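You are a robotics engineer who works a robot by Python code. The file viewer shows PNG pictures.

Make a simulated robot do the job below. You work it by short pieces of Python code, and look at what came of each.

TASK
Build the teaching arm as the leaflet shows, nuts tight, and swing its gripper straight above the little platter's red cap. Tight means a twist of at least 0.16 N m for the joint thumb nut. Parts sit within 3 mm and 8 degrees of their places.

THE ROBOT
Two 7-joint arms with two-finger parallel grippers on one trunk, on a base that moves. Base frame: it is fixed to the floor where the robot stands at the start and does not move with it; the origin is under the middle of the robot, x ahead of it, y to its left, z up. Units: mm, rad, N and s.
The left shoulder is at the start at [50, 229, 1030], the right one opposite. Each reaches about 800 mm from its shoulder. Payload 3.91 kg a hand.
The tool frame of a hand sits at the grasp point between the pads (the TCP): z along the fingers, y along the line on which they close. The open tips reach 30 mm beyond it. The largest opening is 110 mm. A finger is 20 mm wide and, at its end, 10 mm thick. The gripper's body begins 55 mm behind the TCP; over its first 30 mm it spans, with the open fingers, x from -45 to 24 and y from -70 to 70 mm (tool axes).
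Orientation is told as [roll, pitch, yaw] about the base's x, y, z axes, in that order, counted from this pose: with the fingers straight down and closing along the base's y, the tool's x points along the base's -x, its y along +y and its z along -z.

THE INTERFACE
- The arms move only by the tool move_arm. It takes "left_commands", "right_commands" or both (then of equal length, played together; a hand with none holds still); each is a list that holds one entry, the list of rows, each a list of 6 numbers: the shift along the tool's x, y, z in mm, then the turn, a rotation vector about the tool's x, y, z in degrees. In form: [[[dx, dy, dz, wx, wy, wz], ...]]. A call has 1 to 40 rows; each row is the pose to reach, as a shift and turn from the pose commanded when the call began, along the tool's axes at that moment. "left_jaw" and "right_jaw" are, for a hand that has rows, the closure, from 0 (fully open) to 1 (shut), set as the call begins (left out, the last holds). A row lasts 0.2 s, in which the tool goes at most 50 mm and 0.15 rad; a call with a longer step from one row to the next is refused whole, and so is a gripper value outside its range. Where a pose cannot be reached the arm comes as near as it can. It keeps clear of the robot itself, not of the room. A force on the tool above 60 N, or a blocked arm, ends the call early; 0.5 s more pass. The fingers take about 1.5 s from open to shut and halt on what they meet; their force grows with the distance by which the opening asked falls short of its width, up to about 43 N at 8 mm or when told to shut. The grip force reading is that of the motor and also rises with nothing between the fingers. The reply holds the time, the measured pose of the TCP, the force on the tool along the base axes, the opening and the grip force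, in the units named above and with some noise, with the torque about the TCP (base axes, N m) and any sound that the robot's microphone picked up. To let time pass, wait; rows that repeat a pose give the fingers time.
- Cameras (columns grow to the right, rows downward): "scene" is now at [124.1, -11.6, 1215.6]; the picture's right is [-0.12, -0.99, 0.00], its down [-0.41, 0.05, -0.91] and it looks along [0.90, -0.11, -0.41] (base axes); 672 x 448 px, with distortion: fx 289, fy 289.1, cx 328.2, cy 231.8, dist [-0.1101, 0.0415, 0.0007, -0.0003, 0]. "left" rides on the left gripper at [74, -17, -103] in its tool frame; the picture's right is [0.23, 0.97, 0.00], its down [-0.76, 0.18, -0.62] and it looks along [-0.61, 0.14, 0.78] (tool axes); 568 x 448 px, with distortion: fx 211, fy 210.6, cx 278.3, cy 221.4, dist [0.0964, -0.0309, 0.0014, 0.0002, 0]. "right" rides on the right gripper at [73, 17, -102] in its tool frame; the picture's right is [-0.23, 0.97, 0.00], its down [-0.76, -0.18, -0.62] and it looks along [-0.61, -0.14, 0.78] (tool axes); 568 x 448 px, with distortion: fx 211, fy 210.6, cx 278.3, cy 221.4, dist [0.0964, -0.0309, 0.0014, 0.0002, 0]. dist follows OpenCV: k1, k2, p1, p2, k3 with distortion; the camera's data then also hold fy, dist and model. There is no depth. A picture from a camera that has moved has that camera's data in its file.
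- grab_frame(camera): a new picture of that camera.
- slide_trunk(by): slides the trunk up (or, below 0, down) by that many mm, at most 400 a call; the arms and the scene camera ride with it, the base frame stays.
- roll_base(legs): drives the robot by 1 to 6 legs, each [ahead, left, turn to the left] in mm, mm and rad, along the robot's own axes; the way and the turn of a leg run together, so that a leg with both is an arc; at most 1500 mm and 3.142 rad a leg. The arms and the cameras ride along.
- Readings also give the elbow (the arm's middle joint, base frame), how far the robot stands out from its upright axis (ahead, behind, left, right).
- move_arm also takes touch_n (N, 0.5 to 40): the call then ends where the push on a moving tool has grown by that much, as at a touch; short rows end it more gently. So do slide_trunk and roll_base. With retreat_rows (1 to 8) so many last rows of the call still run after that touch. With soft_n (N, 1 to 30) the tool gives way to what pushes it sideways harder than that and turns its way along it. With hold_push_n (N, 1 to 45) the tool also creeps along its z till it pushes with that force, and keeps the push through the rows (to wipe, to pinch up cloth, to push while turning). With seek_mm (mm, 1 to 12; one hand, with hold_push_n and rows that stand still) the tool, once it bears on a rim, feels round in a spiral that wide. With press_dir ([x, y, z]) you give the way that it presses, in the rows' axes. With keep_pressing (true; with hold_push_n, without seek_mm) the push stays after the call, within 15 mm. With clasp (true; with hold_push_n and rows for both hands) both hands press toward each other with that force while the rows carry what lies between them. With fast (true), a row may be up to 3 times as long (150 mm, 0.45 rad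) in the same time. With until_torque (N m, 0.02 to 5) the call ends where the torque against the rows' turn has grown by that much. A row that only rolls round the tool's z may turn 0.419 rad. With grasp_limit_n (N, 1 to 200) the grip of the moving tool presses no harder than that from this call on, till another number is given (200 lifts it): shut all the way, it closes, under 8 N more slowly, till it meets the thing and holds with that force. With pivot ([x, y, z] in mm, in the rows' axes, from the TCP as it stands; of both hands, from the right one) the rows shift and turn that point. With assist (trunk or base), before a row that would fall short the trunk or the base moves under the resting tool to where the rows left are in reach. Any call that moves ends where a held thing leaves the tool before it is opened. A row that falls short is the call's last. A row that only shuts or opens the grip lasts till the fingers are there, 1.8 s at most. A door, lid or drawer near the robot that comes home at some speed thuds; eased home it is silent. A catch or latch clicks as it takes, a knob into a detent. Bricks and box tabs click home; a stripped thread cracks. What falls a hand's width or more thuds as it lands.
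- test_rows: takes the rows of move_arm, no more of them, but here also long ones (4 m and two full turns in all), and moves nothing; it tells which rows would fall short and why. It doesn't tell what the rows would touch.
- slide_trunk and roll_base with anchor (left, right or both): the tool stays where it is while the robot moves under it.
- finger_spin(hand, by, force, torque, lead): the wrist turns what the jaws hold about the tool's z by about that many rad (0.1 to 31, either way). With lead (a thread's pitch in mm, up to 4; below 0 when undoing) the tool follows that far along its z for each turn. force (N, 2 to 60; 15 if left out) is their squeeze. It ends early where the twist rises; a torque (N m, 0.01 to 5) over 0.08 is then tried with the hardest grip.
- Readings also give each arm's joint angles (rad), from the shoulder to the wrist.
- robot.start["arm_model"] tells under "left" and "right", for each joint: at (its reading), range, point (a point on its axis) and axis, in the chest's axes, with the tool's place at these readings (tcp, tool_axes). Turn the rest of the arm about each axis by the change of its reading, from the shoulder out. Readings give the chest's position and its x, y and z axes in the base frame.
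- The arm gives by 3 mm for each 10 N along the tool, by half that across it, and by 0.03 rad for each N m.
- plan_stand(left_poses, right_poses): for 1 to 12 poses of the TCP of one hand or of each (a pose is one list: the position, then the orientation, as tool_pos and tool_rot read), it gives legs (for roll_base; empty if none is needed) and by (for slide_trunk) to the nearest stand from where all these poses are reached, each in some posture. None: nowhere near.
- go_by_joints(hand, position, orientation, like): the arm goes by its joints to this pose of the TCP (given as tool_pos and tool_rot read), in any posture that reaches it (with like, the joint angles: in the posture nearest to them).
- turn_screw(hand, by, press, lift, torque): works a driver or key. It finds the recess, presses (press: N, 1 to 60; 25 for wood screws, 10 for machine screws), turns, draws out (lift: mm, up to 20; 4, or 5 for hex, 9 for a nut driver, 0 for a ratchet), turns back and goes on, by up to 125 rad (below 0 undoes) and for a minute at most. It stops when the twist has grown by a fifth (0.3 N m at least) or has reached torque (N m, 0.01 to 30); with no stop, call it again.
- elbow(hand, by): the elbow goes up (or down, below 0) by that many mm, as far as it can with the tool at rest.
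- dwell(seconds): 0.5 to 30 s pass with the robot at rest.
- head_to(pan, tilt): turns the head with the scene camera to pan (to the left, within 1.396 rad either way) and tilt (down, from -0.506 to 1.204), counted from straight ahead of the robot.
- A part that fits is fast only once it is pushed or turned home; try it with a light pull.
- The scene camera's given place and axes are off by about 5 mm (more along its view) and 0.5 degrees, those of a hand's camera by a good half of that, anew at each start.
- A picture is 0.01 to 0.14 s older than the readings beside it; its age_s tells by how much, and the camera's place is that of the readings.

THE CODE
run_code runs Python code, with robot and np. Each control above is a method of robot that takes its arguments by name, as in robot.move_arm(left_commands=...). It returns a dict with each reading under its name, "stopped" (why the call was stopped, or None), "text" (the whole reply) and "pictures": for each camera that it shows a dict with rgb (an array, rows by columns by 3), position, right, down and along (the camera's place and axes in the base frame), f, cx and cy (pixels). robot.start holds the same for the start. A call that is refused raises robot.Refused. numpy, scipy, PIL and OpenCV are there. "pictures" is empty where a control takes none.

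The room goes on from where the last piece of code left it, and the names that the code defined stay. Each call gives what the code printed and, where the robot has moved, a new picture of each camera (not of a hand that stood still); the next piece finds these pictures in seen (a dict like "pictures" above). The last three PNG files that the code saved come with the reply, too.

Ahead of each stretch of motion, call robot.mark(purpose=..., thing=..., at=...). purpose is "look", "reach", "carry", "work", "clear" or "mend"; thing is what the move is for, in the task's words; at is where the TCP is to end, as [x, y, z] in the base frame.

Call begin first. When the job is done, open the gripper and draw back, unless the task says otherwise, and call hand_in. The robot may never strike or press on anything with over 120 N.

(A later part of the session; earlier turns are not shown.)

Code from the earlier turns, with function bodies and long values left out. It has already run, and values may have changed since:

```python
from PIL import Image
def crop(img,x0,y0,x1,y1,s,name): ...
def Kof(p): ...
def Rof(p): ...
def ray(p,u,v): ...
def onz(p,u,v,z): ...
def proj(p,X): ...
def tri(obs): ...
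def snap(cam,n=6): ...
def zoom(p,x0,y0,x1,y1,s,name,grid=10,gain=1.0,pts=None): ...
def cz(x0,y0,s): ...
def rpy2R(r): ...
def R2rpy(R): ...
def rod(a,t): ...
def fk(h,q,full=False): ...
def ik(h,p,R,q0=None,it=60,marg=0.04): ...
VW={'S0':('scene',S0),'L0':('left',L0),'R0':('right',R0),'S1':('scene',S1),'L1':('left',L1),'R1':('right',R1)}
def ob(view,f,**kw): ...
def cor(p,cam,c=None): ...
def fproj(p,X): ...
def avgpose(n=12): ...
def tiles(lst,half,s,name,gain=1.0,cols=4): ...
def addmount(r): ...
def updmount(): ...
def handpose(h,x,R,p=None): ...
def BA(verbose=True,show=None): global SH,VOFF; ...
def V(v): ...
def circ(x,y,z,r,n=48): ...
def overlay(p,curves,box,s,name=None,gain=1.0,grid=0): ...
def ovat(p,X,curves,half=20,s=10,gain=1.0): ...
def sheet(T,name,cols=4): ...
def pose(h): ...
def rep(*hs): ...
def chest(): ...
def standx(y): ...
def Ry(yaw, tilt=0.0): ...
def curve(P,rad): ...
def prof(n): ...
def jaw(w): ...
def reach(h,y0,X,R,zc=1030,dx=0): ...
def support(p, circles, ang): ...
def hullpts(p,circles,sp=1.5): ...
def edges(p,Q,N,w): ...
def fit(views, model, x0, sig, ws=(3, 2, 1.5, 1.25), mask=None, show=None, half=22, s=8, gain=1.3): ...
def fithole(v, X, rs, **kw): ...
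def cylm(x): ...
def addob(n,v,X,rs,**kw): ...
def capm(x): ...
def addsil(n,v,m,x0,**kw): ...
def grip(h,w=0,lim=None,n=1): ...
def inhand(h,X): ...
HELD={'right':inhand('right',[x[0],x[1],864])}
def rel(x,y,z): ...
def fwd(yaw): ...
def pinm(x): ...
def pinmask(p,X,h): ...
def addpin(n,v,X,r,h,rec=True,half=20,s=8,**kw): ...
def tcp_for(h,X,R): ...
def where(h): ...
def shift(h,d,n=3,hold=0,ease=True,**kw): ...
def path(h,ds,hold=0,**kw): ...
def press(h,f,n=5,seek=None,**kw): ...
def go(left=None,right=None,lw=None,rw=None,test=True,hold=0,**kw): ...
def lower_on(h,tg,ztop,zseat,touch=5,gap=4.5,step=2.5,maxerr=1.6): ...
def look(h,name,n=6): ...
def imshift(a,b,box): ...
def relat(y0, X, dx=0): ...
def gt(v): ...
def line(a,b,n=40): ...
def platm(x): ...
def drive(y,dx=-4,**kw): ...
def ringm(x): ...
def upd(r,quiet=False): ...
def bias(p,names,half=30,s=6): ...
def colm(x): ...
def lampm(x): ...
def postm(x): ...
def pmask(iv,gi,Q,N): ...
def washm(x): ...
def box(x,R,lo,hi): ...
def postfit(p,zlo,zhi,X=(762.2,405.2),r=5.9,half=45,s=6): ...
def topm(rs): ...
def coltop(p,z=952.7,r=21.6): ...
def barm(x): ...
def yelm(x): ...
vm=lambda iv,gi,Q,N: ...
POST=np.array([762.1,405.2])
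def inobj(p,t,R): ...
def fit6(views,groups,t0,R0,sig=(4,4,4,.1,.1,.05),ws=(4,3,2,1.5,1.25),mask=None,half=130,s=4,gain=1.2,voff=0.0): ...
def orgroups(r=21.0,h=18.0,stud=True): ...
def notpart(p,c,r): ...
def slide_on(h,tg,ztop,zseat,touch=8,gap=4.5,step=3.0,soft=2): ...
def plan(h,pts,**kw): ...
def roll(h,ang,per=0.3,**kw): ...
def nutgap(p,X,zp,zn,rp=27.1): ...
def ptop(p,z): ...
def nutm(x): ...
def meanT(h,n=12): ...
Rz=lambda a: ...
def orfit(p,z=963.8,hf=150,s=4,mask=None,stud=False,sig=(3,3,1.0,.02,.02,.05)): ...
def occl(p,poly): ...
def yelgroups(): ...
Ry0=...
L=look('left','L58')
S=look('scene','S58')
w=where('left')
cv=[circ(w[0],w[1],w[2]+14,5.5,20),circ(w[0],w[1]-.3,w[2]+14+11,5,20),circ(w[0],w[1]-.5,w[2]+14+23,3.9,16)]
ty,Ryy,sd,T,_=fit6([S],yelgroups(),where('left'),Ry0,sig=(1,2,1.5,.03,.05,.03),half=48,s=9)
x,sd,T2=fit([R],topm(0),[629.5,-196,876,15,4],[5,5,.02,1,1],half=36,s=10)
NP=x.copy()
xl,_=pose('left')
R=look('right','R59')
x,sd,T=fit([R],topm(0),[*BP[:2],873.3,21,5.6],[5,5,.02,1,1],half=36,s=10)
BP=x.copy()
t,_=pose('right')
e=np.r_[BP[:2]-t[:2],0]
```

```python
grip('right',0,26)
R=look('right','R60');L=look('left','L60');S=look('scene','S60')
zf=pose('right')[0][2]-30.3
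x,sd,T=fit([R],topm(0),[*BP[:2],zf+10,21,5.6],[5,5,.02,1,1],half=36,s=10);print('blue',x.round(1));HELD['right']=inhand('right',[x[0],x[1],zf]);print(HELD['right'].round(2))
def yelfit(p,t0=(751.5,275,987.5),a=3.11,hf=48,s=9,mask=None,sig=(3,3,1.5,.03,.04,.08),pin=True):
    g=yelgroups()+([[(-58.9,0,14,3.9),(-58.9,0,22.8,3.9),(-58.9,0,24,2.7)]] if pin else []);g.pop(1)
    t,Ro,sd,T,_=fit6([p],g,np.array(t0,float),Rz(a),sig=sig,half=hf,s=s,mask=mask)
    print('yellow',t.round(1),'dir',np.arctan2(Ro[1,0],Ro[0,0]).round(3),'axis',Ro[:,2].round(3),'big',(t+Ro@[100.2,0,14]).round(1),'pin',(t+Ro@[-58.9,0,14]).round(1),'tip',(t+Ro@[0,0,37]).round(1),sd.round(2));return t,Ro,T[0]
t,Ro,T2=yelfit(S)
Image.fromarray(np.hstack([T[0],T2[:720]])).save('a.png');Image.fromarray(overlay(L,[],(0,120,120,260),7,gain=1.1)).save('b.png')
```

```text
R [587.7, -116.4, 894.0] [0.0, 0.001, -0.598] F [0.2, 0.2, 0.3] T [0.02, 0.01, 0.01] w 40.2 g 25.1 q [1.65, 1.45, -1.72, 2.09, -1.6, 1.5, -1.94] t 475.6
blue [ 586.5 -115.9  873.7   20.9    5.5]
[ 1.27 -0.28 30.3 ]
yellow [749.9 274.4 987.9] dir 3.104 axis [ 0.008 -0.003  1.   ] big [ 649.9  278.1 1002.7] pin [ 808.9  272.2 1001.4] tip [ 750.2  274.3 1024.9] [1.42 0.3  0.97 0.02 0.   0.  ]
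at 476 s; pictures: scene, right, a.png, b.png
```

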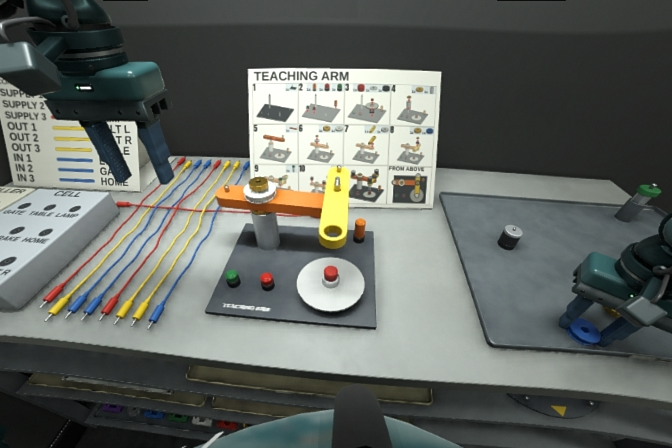

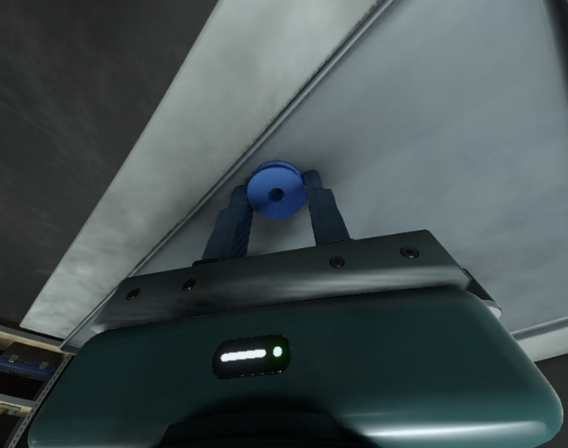

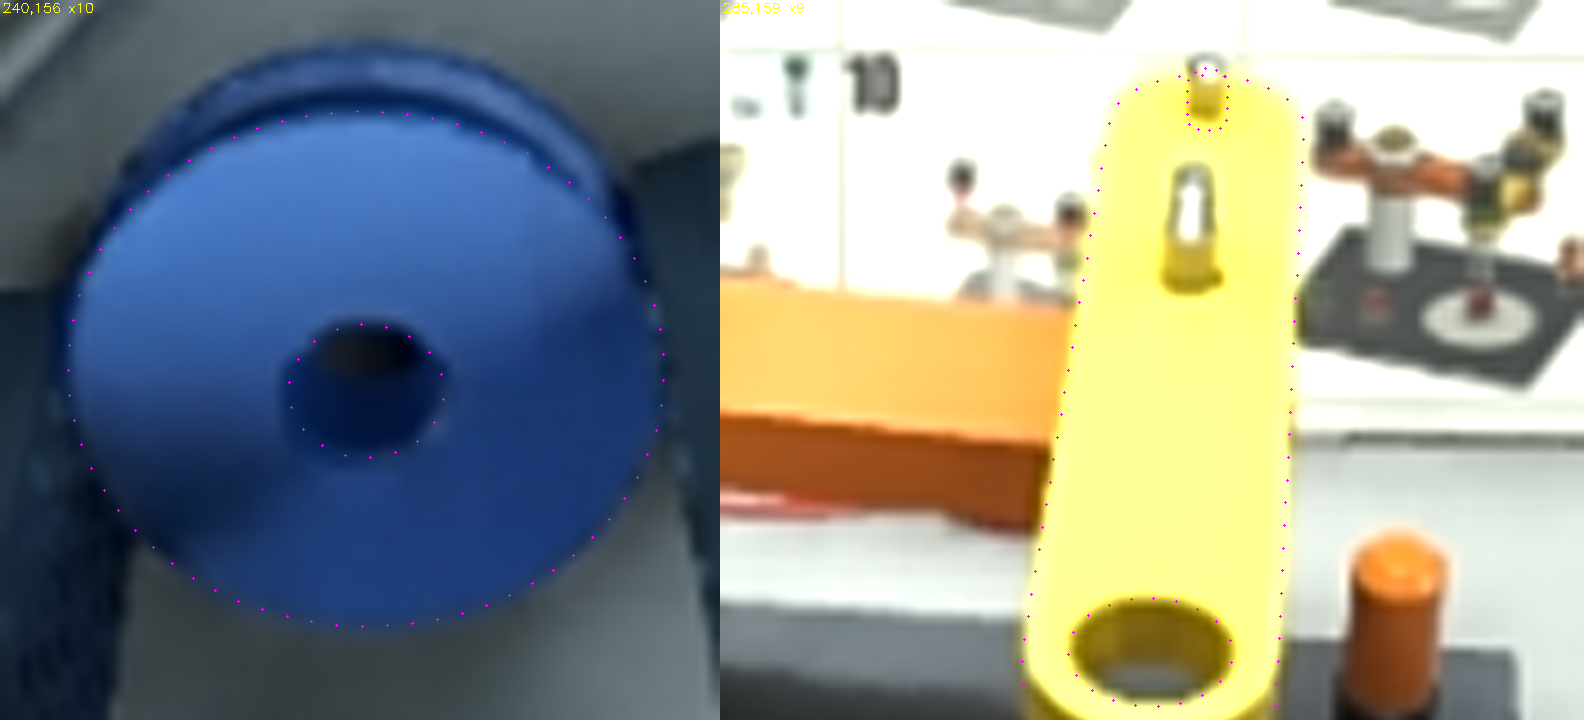

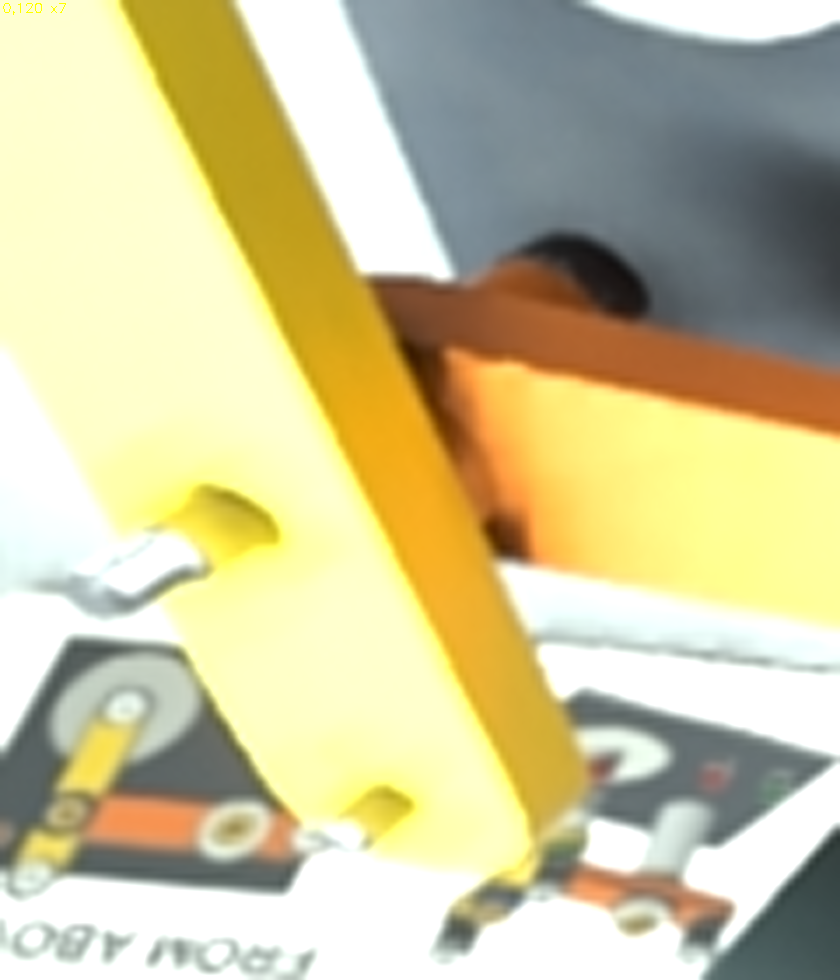

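```python
Rr=Ry(-0.05);pr=tcp_for('right',[756,274.5,1063],Rr);xr,_=pose('right')
robot.mark(purpose='carry',thing='blue pulley to the stud',at=[float(v) for v in pr])
go(right=dict(pts=[[xr[0],xr[1],990],[680,90,1097],pr],R=Rr,rad=70,step=42,turn=(0.1,0.9)))
R=look('right','R61');S=look('scene','S61')
POCC=[(240,158),(335,150),(350,250),(200,270)]
t,Ro,T=yelfit(R,hf=130,s=4,mask=lambda iv,gi,Q,N:occl(R,POCC)(iv,gi,Q,N)&(Q[:,1]<230)&(Q[:,1]>3),pin=False)
Image.fromarray(T).save('a.png');Image.fromarray(overlay(R,[circ(t[0],t[1],t[2]+14,5.3,16),circ(t[0],t[1],t[2]+37,3.3,12)],(240,120,320,220),9,gain=1.0)).save('b.png')
```

```text
R [759.0, 275.0, 1091.9] [-0.001, -0.004, -0.055] F [-0.2, -0.5, 0.2] T [0.03, 0.01, 0.0] w 40.1 g 23.9 q [1.93, 0.0, -1.55, 0.98, -1.29, 1.78, -2.12] t 479.2
    right part at [ 757.8  274.8 1061.6]
yellow [752.  273.9 987. ] dir 3.1 axis [-0.034 -0.01   0.999] big [651.5 277.9 997.7] pin [ 810.4  271.3 1003. ] tip [ 750.8  273.5 1024. ] [0.2  0.27 1.44 0.03 0.02 0.  ]
at 479 s; pictures: scene, right, a.png, b.png
```

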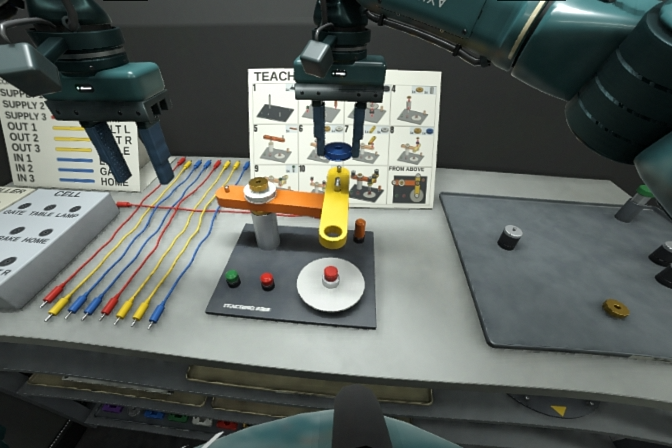

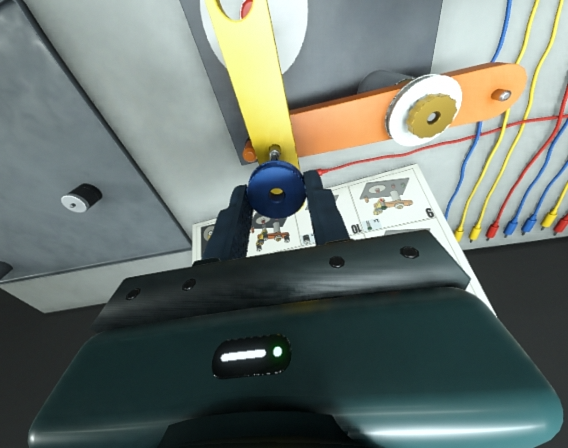

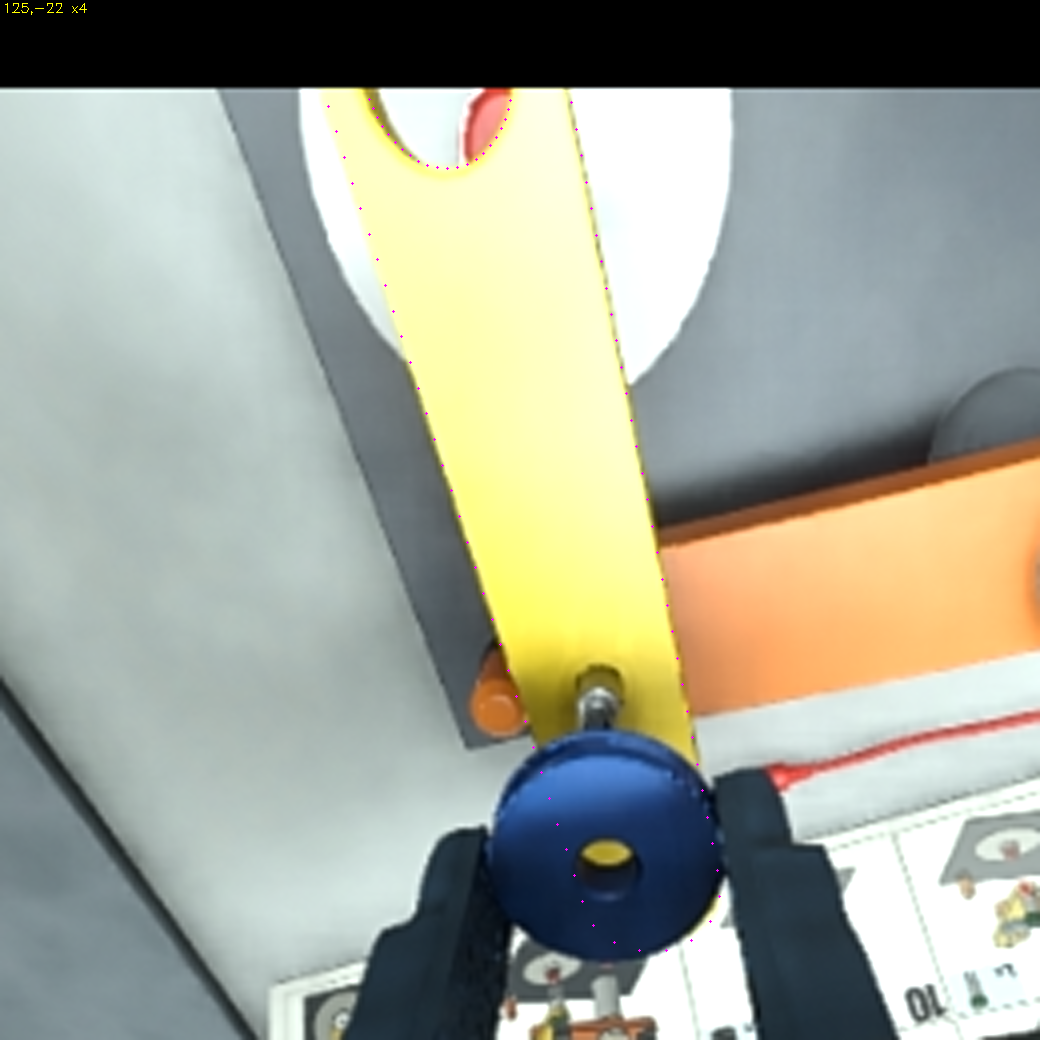

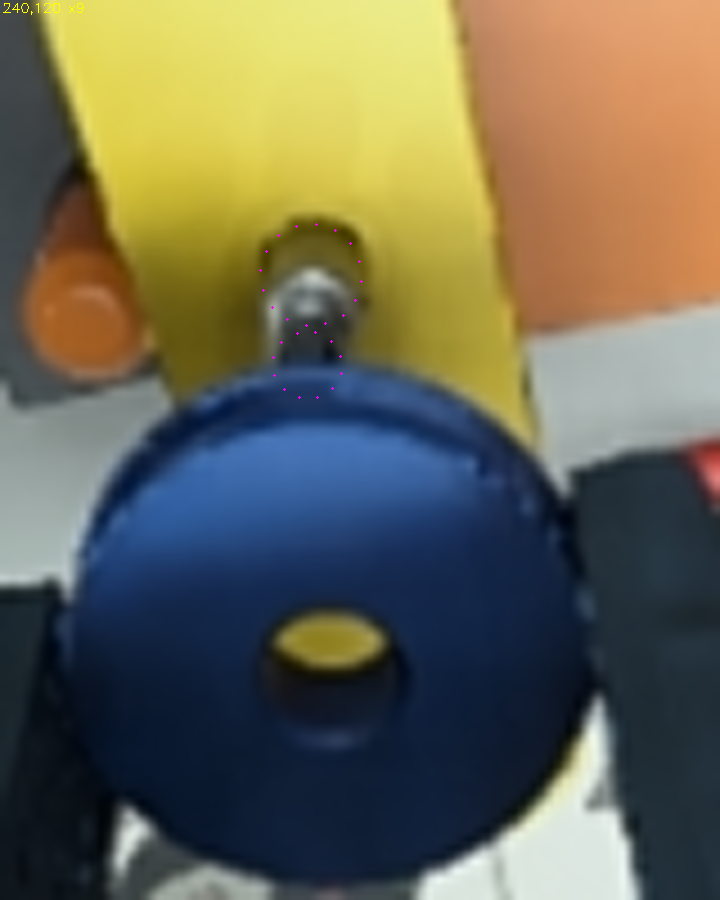

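```python
w=where('right');gB=[[(0,0,0,20.9),(0,0,10,20.9)],[(0,0,10,20.9)],[(0,0,10,5.9)]]
for v in ('R60','R61'):
    p=V(v);xx,RR=p['tool'] if 'tool' in p else VW[v][1]['tool'];w0=xx+RR@HELD['right']
    tb,Rb,sd,T,_=fit6([p],gB,w0,np.eye(3),sig=(2,2,.5,.06,.06,.001),half=36,s=10);print(v,(RR.T@(tb-xx)).round(2),Rb[:,2].round(3),sd.round(2))
    if v=='R60':T0=T
x,sd,T2=fit([R],topm(0),[751.7,274,1001.5,5.4],[2,2,.02,.2],half=12,s=30,mask=lambda iv,gi,Q,N:N[:,1]<0.15);print('hole',x.round(2))
Image.fromarray(np.hstack([T0[0],T[0]])).save('a.png');Image.fromarray(T2[0]).save('b.png')
```

```text
R60 [ 0.75 -0.31 30.63] [-0.027 -0.004  1.   ] [0.17 0.19 0.32 0.01 0.01 0.  ]
R61 [ 1.21 -0.21 30.45] [-0.012 -0.014  1.   ] [0.21 0.1  0.29 0.01 0.01 0.  ]
hole [ 751.46  274.71 1001.5     5.43]
at 479 s; pictures: a.png, b.png
```

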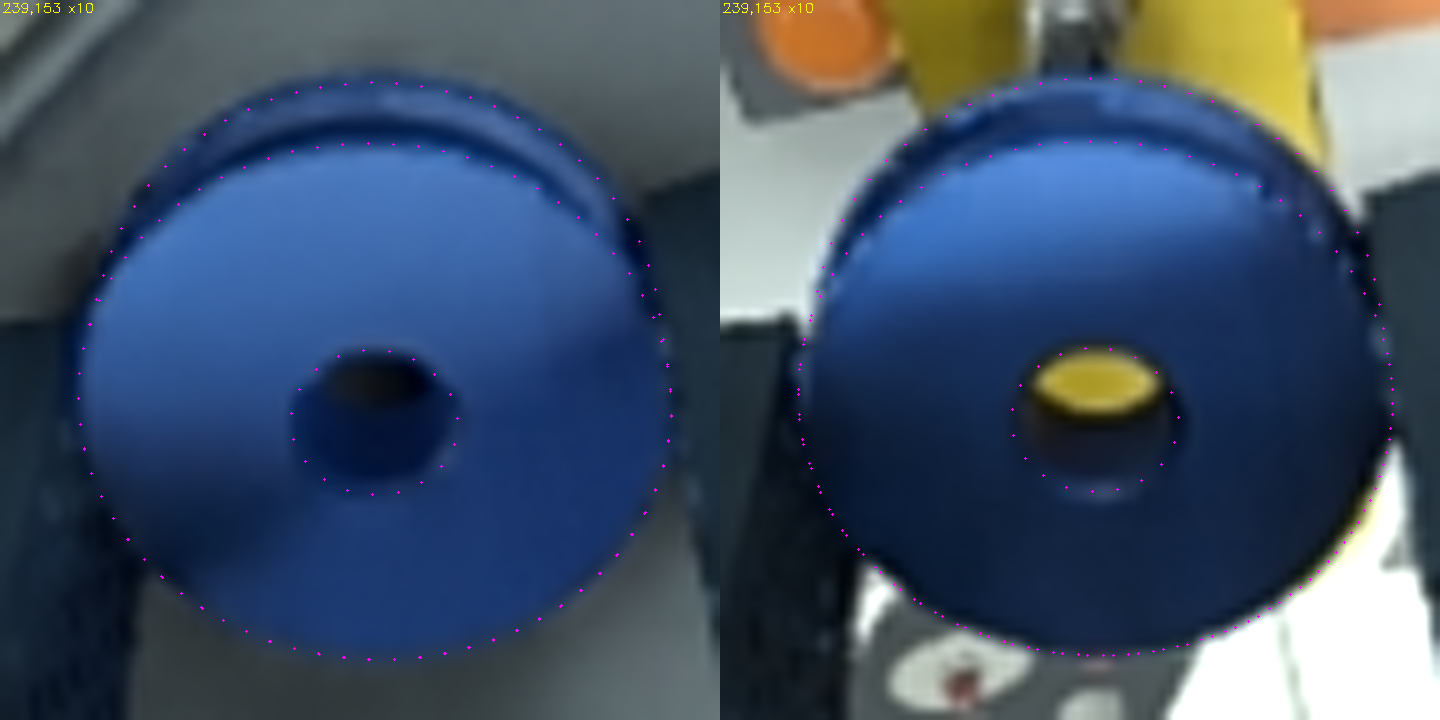

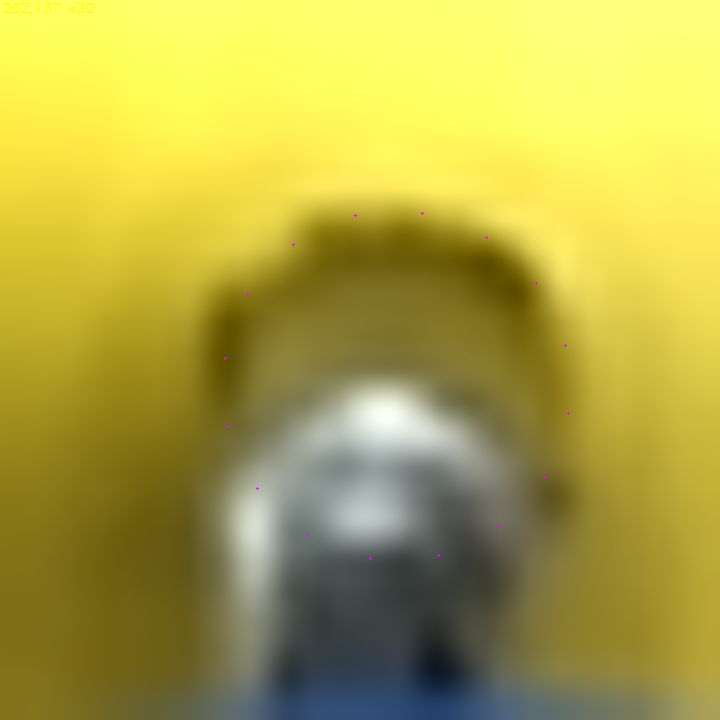

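```python
robot.mark(purpose='carry',thing='blue pulley onto the stud',at=[752.9,274.6,1032])
shift('right',np.array([751.7,274.4,1029.5])-where('right'),n=5)
R=look('right','R62')
def refs(vs,names=('nut','green')):
    for v in vs:
        p=V(v);o=[]
        if 'nut' in names: x,sd,T=fit([p],topm(0),[*POST,1008,14.9],[4,4,.02,.3],half=26,s=8);o.append(('nut',x[[0,1,3]].round(1)))
        print(v,o)
refs(['R61','R62'])
for v in ('R61','R62'): t,Ro,T=yelfit(V(v),hf=130,s=4,mask=lambda iv,gi,Q,N:occl(R,POCC)(iv,gi,Q,N)&(Q[:,1]<200)&(Q[:,1]>3),pin=False,sig=(3,3,.3,.01,.01,.08))
Image.fromarray(T).save('a.png')
```

```text
R [752.5, 276.4, 1061.8] [0.001, -0.002, -0.055] F [0.2, 0.5, -0.5] T [0.02, -0.05, 0.0] w 40.1 g 25.0 q [1.88, 0.04, -1.57, 1.08, -1.31, 1.73, -2.07] t 480.6
   part at [ 751.3  276.2 1031.5]
R61 [('nut', array([762.3, 404.6,  15.3]))]
R62 [('nut', array([762.5, 406.6,  15.2]))]
yellow [751.9 274.1 987.5] dir 3.103 axis [-0.003  0.003  1.   ] big [ 651.8  278.  1001.1] pin [ 810.8  271.9 1001.7] tip [ 751.8  274.3 1024.5] [0.11 0.12 0.3  0.01 0.01 0.  ]
yellow [751.2 274.8 987.5] dir 3.1 axis [ 0.005 -0.006  1.   ] big [ 651.1  278.8 1002.1] pin [ 810.1  272.2 1001.2] tip [ 751.3  274.5 1024.5] [0.11 0.16 0.29 0.01 0.01 0.  ]
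at 481 s; pictures: scene, right, a.png
```

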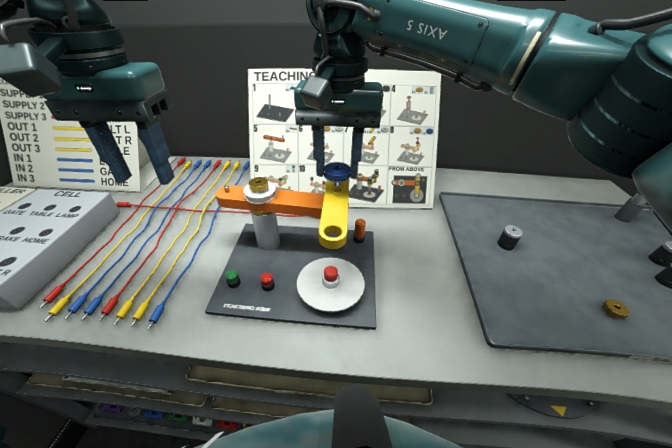

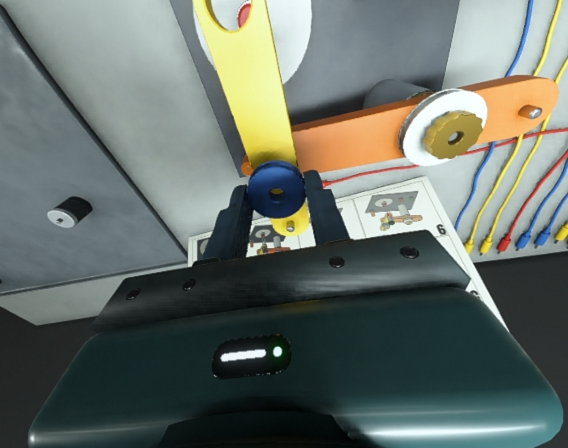

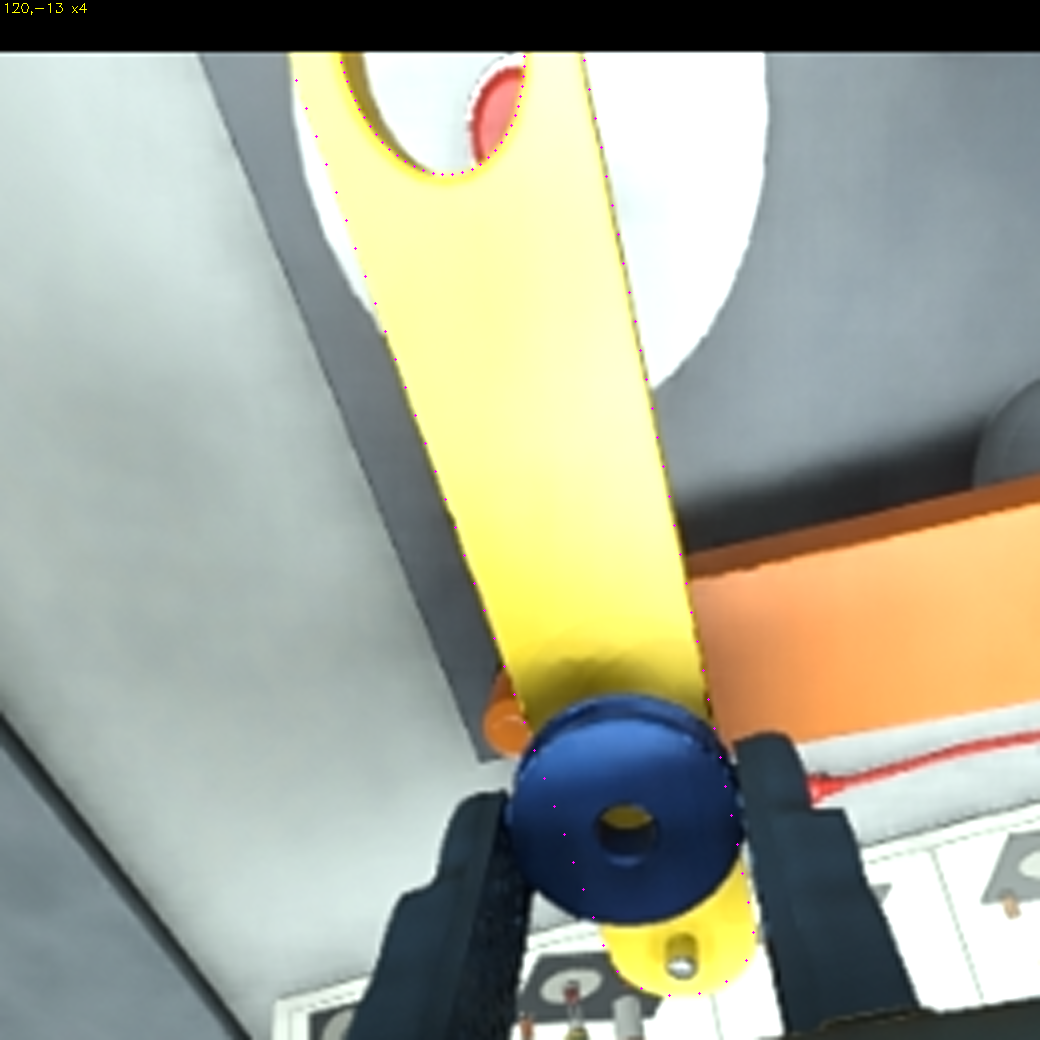

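```python
e=np.array([-0.1,-1.3,0]);ds=[e+[0,0,-1]]+[e+[0,0,-z] for z in np.arange(3.5,38,3.0)]
path('right',ds,touch_n=6,soft_n=2)
R=look('right','R63');S=look('scene','S63')
Image.fromarray(np.hstack([overlay(R,[],(220,130,340,250),7,gain=1.2),overlay(S,[],(300,150,384,234),10,gain=1.1)])).save('c.png')
```

```text
!! stopped in row 13 (right hand): the force on the tool changed by as much as was asked; the commanded pose now lies on the row's line, as far along as the tool got []
R [752.3, 273.1, 1034.8] [0.007, -0.005, -0.056] F [-0.1, 1.0, 0.4] T [0.07, -0.03, 0.02] w 40.1 g 24.3 q [1.84, 0.07, -1.58, 1.14, -1.33, 1.68, -2.04] t 483.5
   part at [ 751.2  273.1 1004.5]
at 484 s; pictures: scene, right, c.png
```

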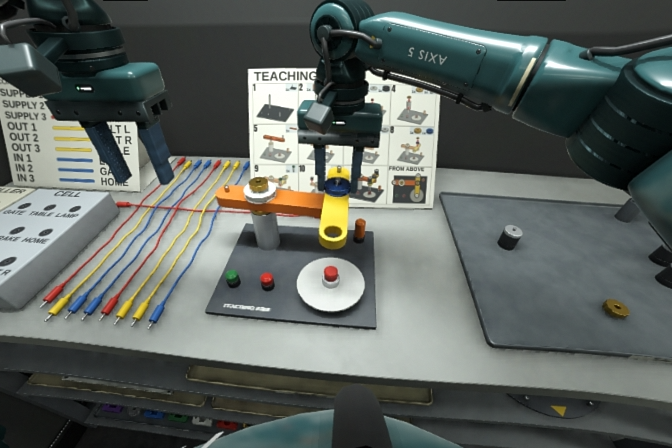

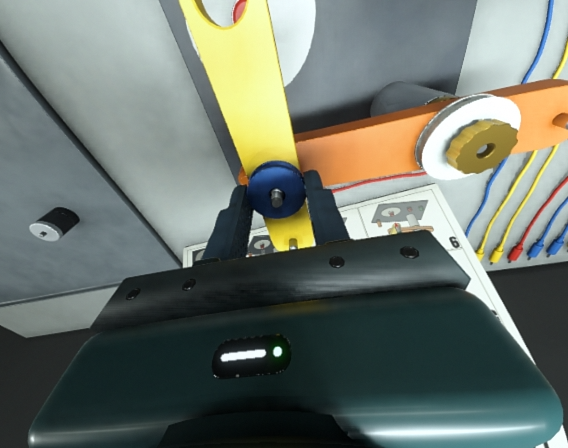

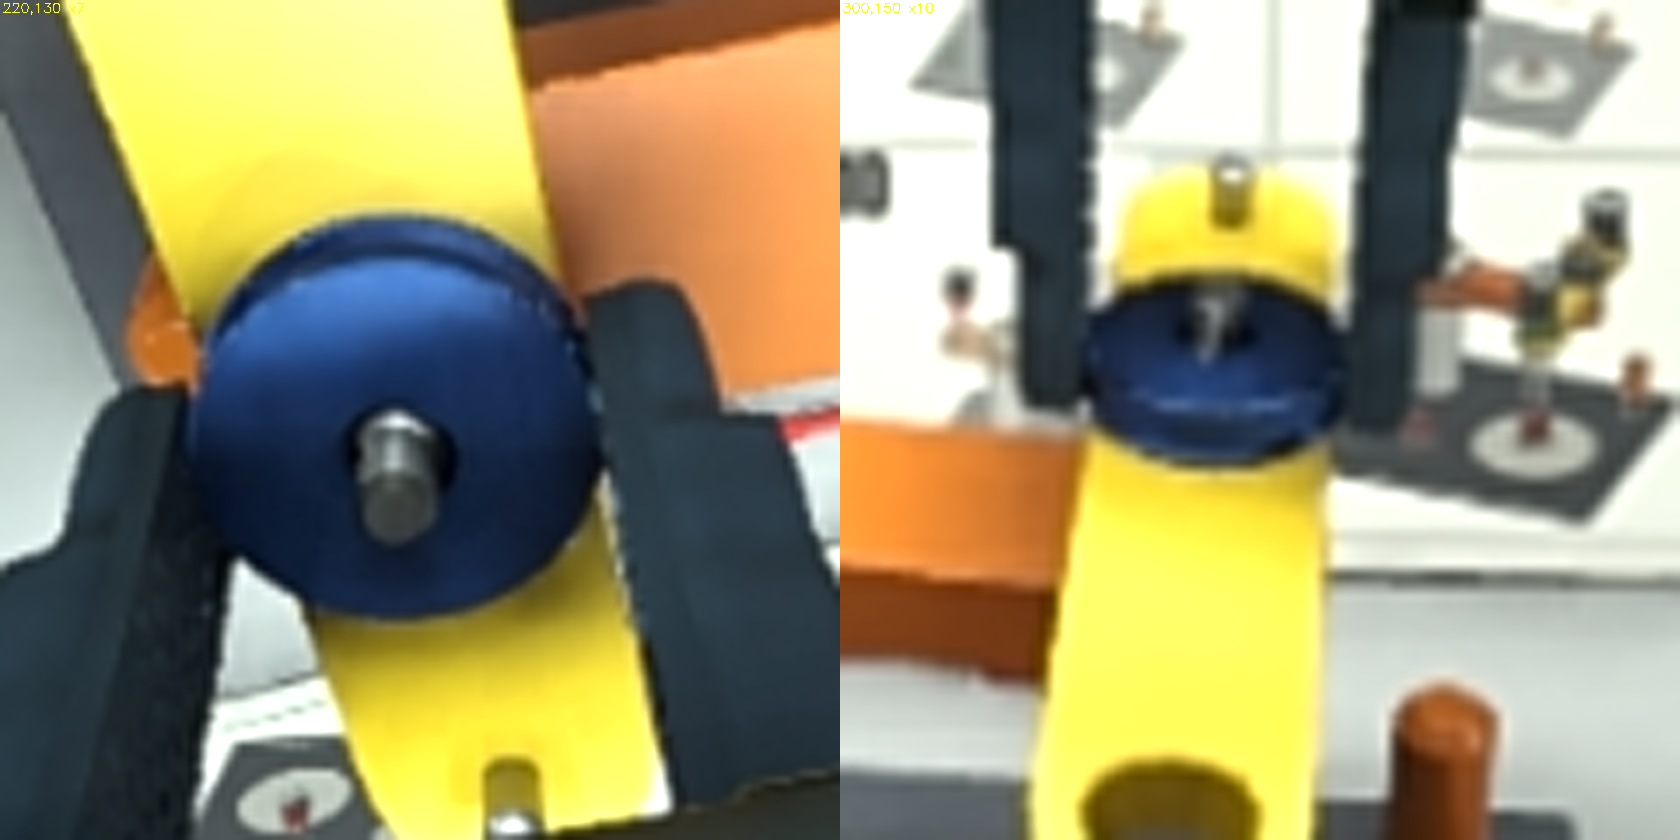

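```python
robot.mark(purpose='clear',thing='blue pulley',at=[752.3,273.1,1085])
grip('right',53);HELD['right']=None;xr,_=pose('right')
robot.mark(purpose='reach',thing='second thumb nut',at=[float(NP[0]),float(NP[1]),897])
go(right=dict(pts=[[xr[0],xr[1],1095],[665,-80,1075],[NP[0],NP[1],990],[NP[0],NP[1],928]],R=Ry(-0.45),rad=35,step=42,turn=(0.2,0.9)))
R=look('right','R64');S=look('scene','S64');L=look('left','L64')
x,sd,T=fit([R],topm(0),[*NP[:2],876.3,15.2,4.3],[5,5,.02,1,1],half=30,s=12);print('nut',x.round(1),sd.round(2));NP=x.copy()
Image.fromarray(np.hstack([T[0],overlay(S,[],(302,150,374,222),10,gain=1.1)])).save('c.png');Image.fromarray(overlay(L,[],(0,120,120,260),7,gain=1.1)).save('b.png')
```

```text
R [751.7, 273.6, 1033.4] [0.007, -0.005, -0.056] F [-1.0, -0.5, 0.1] T [0.01, 0.0, 0.04] w 53.0 g 0.1 q [1.83, 0.07, -1.58, 1.14, -1.33, 1.68, -2.04] t 484.3
R [631.5, -198.0, 928.7] [-0.002, 0.007, -0.447] F [-0.1, 0.0, 0.1] T [0.01, 0.0, -0.02] w 53.0 g 0.0 q [1.69, 1.42, -1.66, 1.75, -1.54, 1.61, -2.4] t 488.4
nut [ 628.2 -196.3  876.3   15.4    4.5] [0.11 0.1  0.02 0.09 0.13]
at 488 s; pictures: scene, right, c.png, b.png
```

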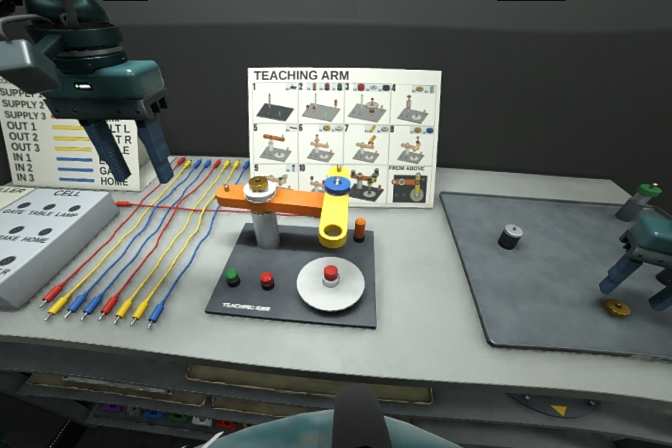

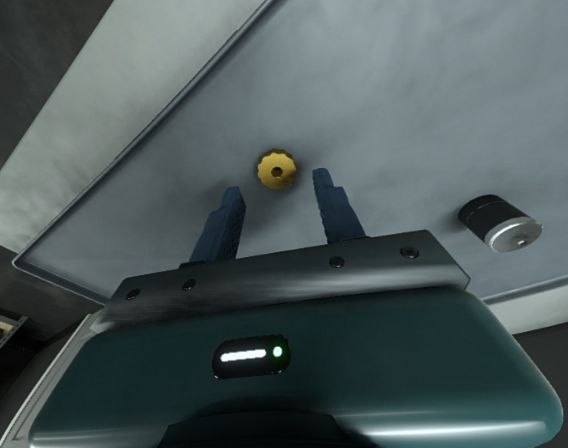

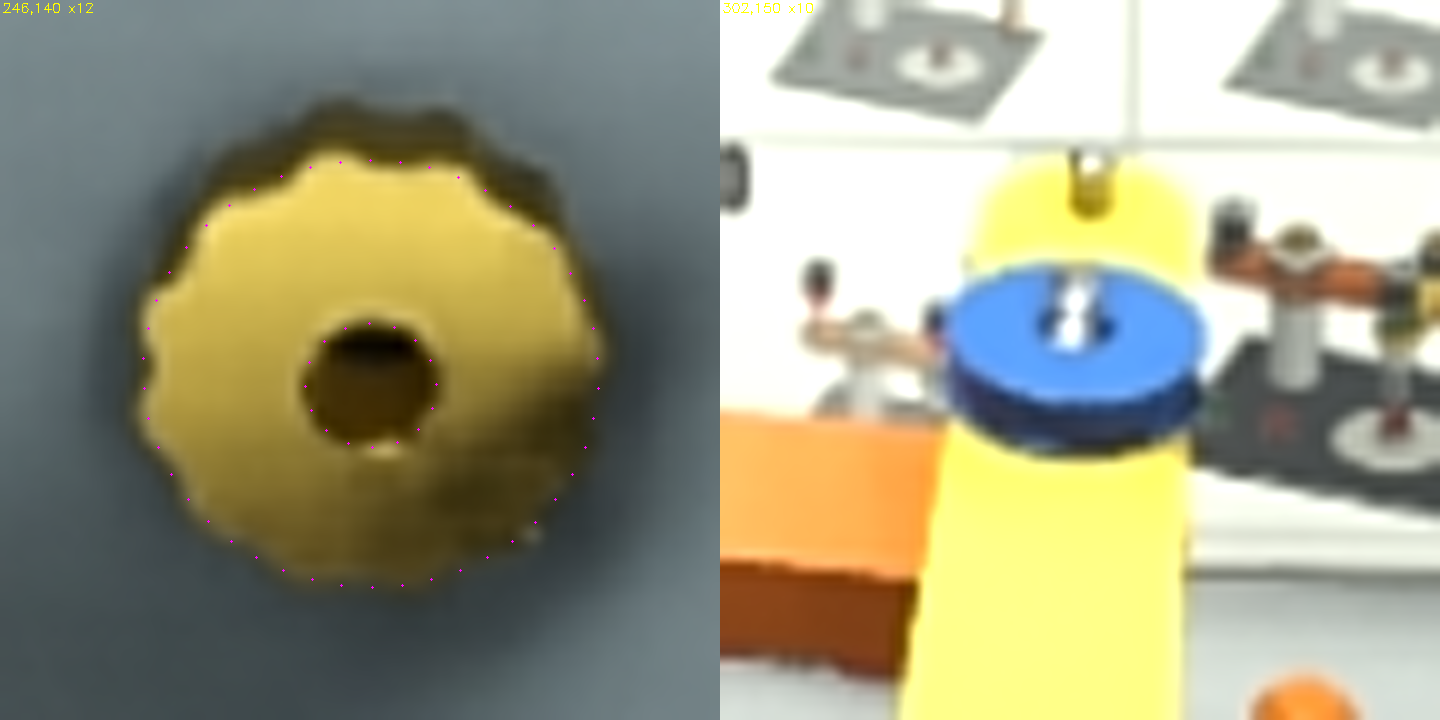

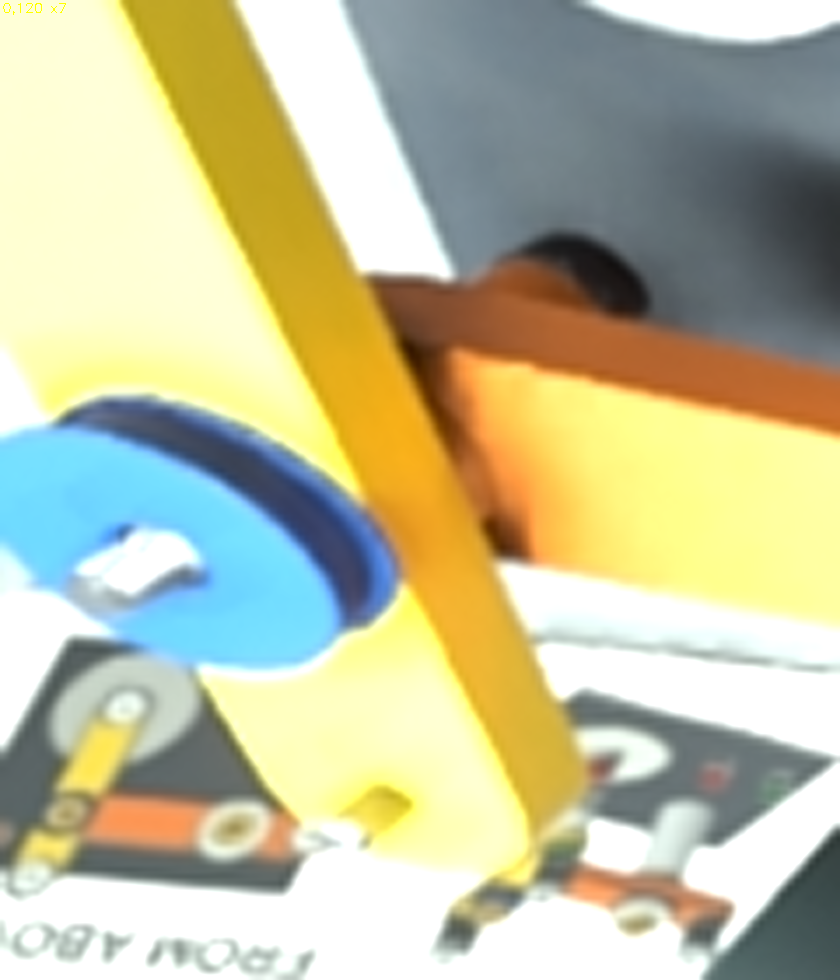

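```python
go(right=dict(pts=[[NP[0],NP[1],910],[NP[0],NP[1],896.8]],R=Ry(-0.45),step=8,rad=10),rw=42)
R=look('right','R65');x,sd,T=fit([R],topm(0),[*NP[:2],876.3,15.4,4.5],[5,5,.02,1,1],half=30,s=12);print('nut',x.round(1),inhand('right',x[:3]).round(2));NP=x.copy()
def nutm(x): return [[(x[0],x[1],x[2],x[3]),(x[0],x[1],x[2]-x[4],x[3])],[(x[0],x[1],x[2],x[3])],[(x[0],x[1],x[2],x[5])]]
x,sd,T=fit([R],nutm,[*NP[:3],15.4,13,4.5],[2,2,3,.05,2,.3],half=30,s=12);print('nut',x.round(1),sd.round(2),inhand('right',x[:3]).round(2));Image.fromarray(T[0]).save('a.png')
```

```text
R [626.9, -195.5, 898.5] [-0.003, -0.005, -0.455] F [-0.2, 0.4, -0.4] T [-0.02, -0.01, 0.0] w 42.2 g 0.0 q [1.62, 1.43, -1.69, 1.78, -1.58, 1.5, -2.38] t 490.3
nut [ 628.7 -195.3  876.3   15.5    4.5] [-1.4   0.97 22.2 ]
nut [ 628.1 -194.8  877.6   15.4    9.6    4.5] [0.33 0.27 0.65 0.05 0.44 0.14] [-0.62  1.2  20.89]
at 490 s; pictures: scene, right, a.png
```

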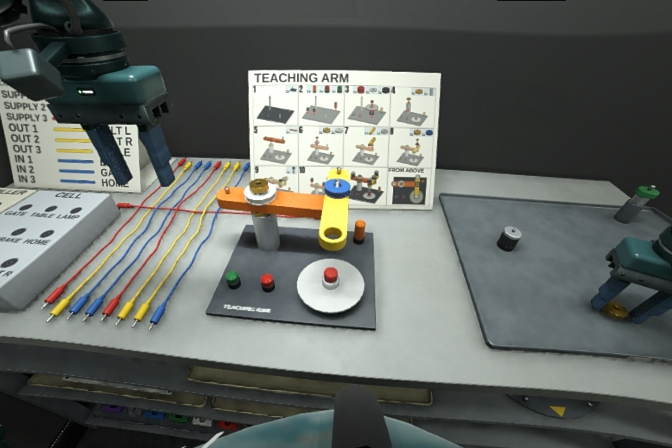

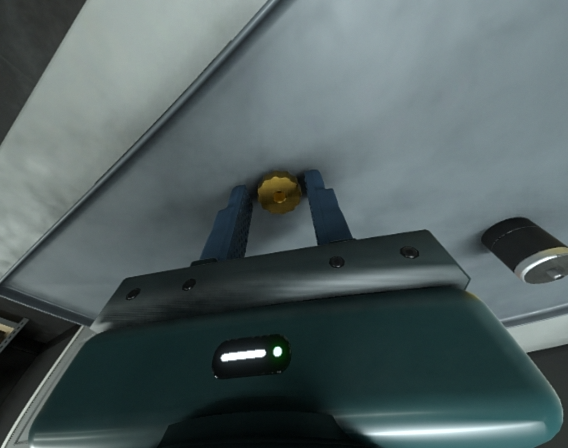

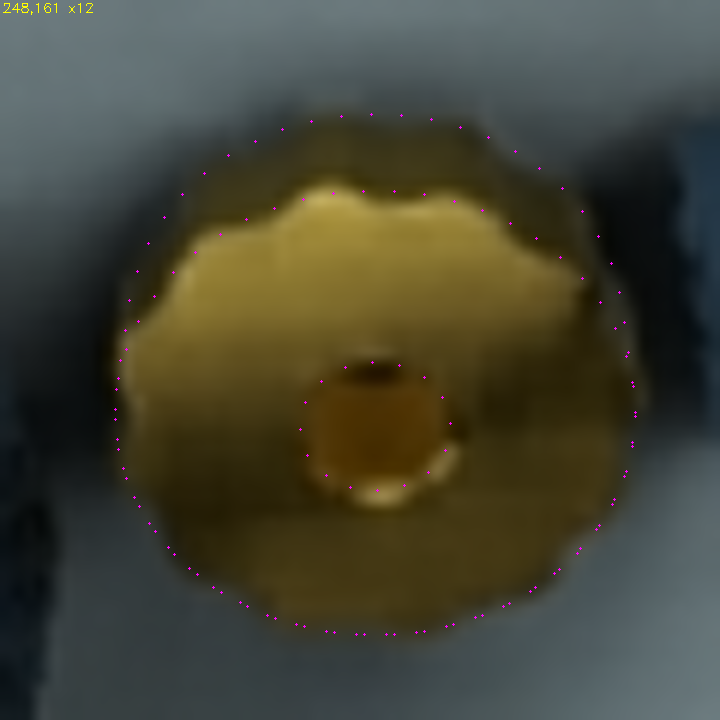

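```python
xr,Rr=pose('right');shift('right',Rr@np.array([-0.8,1.2,1.6]),n=2)
grip('right',0,26)
R=look('right','R66');zt=pose('right')[0][2]-19.4
x,sd,T=fit([R],nutm,[*NP[:2],zt,15.4,9.6,4.5],[2,2,1,.05,.5,.3],half=30,s=12);print('nut',x.round(1),sd.round(2),inhand('right',x[:3]).round(2));Image.fromarray(T[0]).save('a.png')
HELD['right']=inhand('right',x[:3]-[0,0,14])
```

```text
R [627.0, -197.2, 895.2] [-0.003, -0.005, -0.455] F [-1.0, -0.3, -0.3] T [0.0, -0.03, 0.04] w 42.2 g 0.1 q [1.62, 1.43, -1.69, 1.78, -1.58, 1.5, -2.38] t 491.0
R [627.0, -196.9, 895.2] [-0.003, -0.005, -0.455] F [-0.4, 0.1, 0.0] T [-0.01, 0.01, 0.01] w 31.1 g 22.6 q [1.62, 1.43, -1.69, 1.78, -1.58, 1.5, -2.38] t 492.0
nut [ 628.3 -198.1  875.4   15.4    9.8    4.4] [0.27 0.23 0.53 0.05 0.33 0.12] [-1.54 -0.43 19.78]
at 492 s; pictures: scene, right, a.png
```

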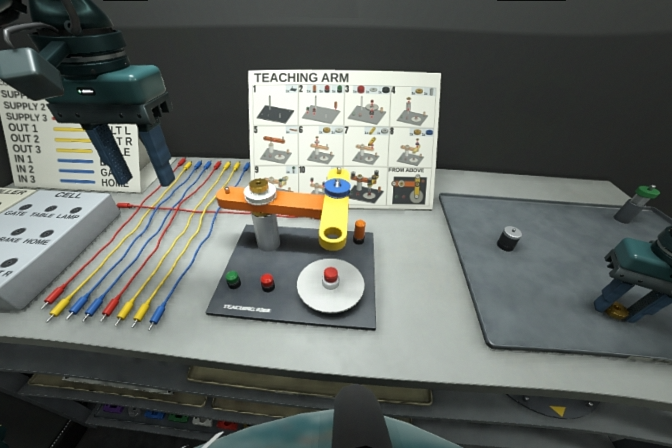

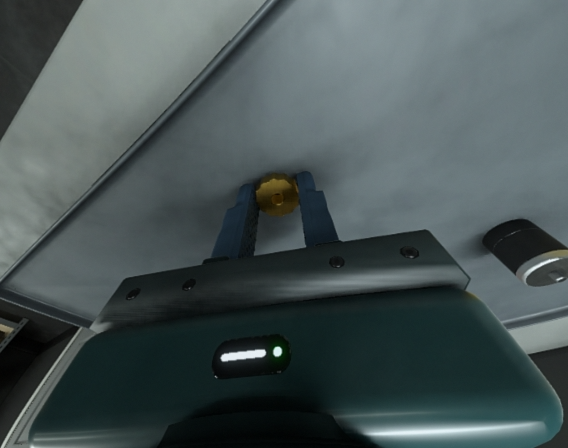

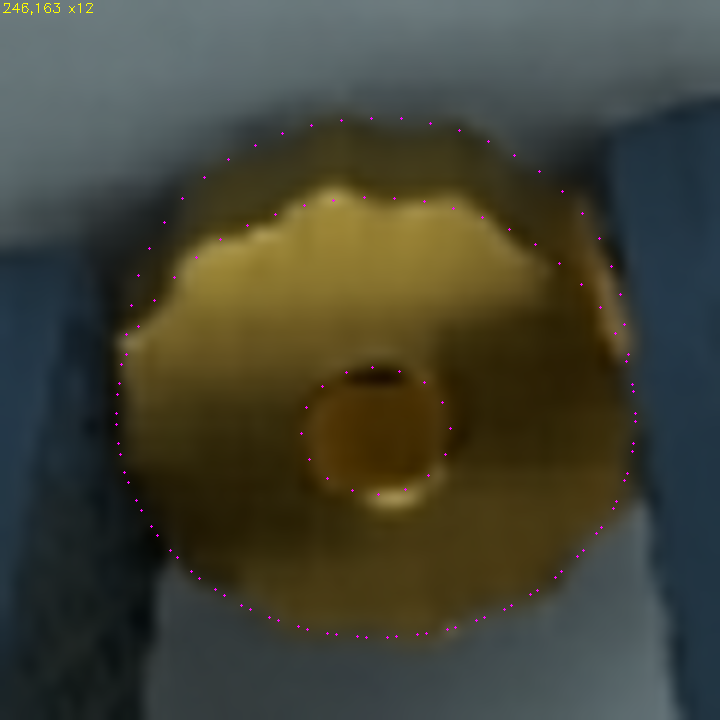

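```python
HELD['right']=np.array([-1.3,-0.3,33.4])
Rr=Ry(0.55);pr=tcp_for('right',[754.5,276,1056],Rr);xr,_=pose('right')
robot.mark(purpose='carry',thing='second thumb nut to the stud',at=[float(v) for v in pr])
go(right=dict(pts=[[xr[0],xr[1],990],[690,70,1095],pr],R=Rr,rad=70,step=42,turn=(0.35,0.95)))
R=look('right','R67');S=look('scene','S67');L=look('left','L67')
x,sd,T=fit([R],topm(0),[751.5,274.4,1013.5,20.9,6],[3,3,1.5,.1,.3],half=36,s=10,mask=lambda iv,gi,Q,N:Q[:,1]<168);print('pulley',x.round(1),sd.round(2))
w=where('right');x2,sd,T2=fit([R],nutm,[w[0],w[1],w[2]+14,15.4,9.8,4.5],[2,2,1,.05,.5,.3],half=30,s=12);print('nut',x2.round(1),sd.round(2),inhand('right',x2[:3]).round(2))
Image.fromarray(np.hstack([T[0],T2[0]])).save('a.png')
```

```text
R [754.4, 276.5, 1092.9] [-0.001, 0.001, 0.55] F [0.6, -0.7, -0.9] T [0.03, -0.03, 0.01] w 31.1 g 23.2 q [1.92, 0.01, -1.53, 0.99, -1.29, 1.8, -2.71] t 495.8
    right part at [ 755.7  276.9 1059.5]
pulley [ 751.   274.1 1014.3   20.9    5.5] [0.37 0.15 1.   0.09 0.21]
nut [ 756.5  277.  1072.7   15.4    9.9    4.1] [0.33 0.13 0.53 0.05 0.32 0.14] [-2.07 -0.65 20.24]
at 496 s; pictures: scene, right, a.png
```

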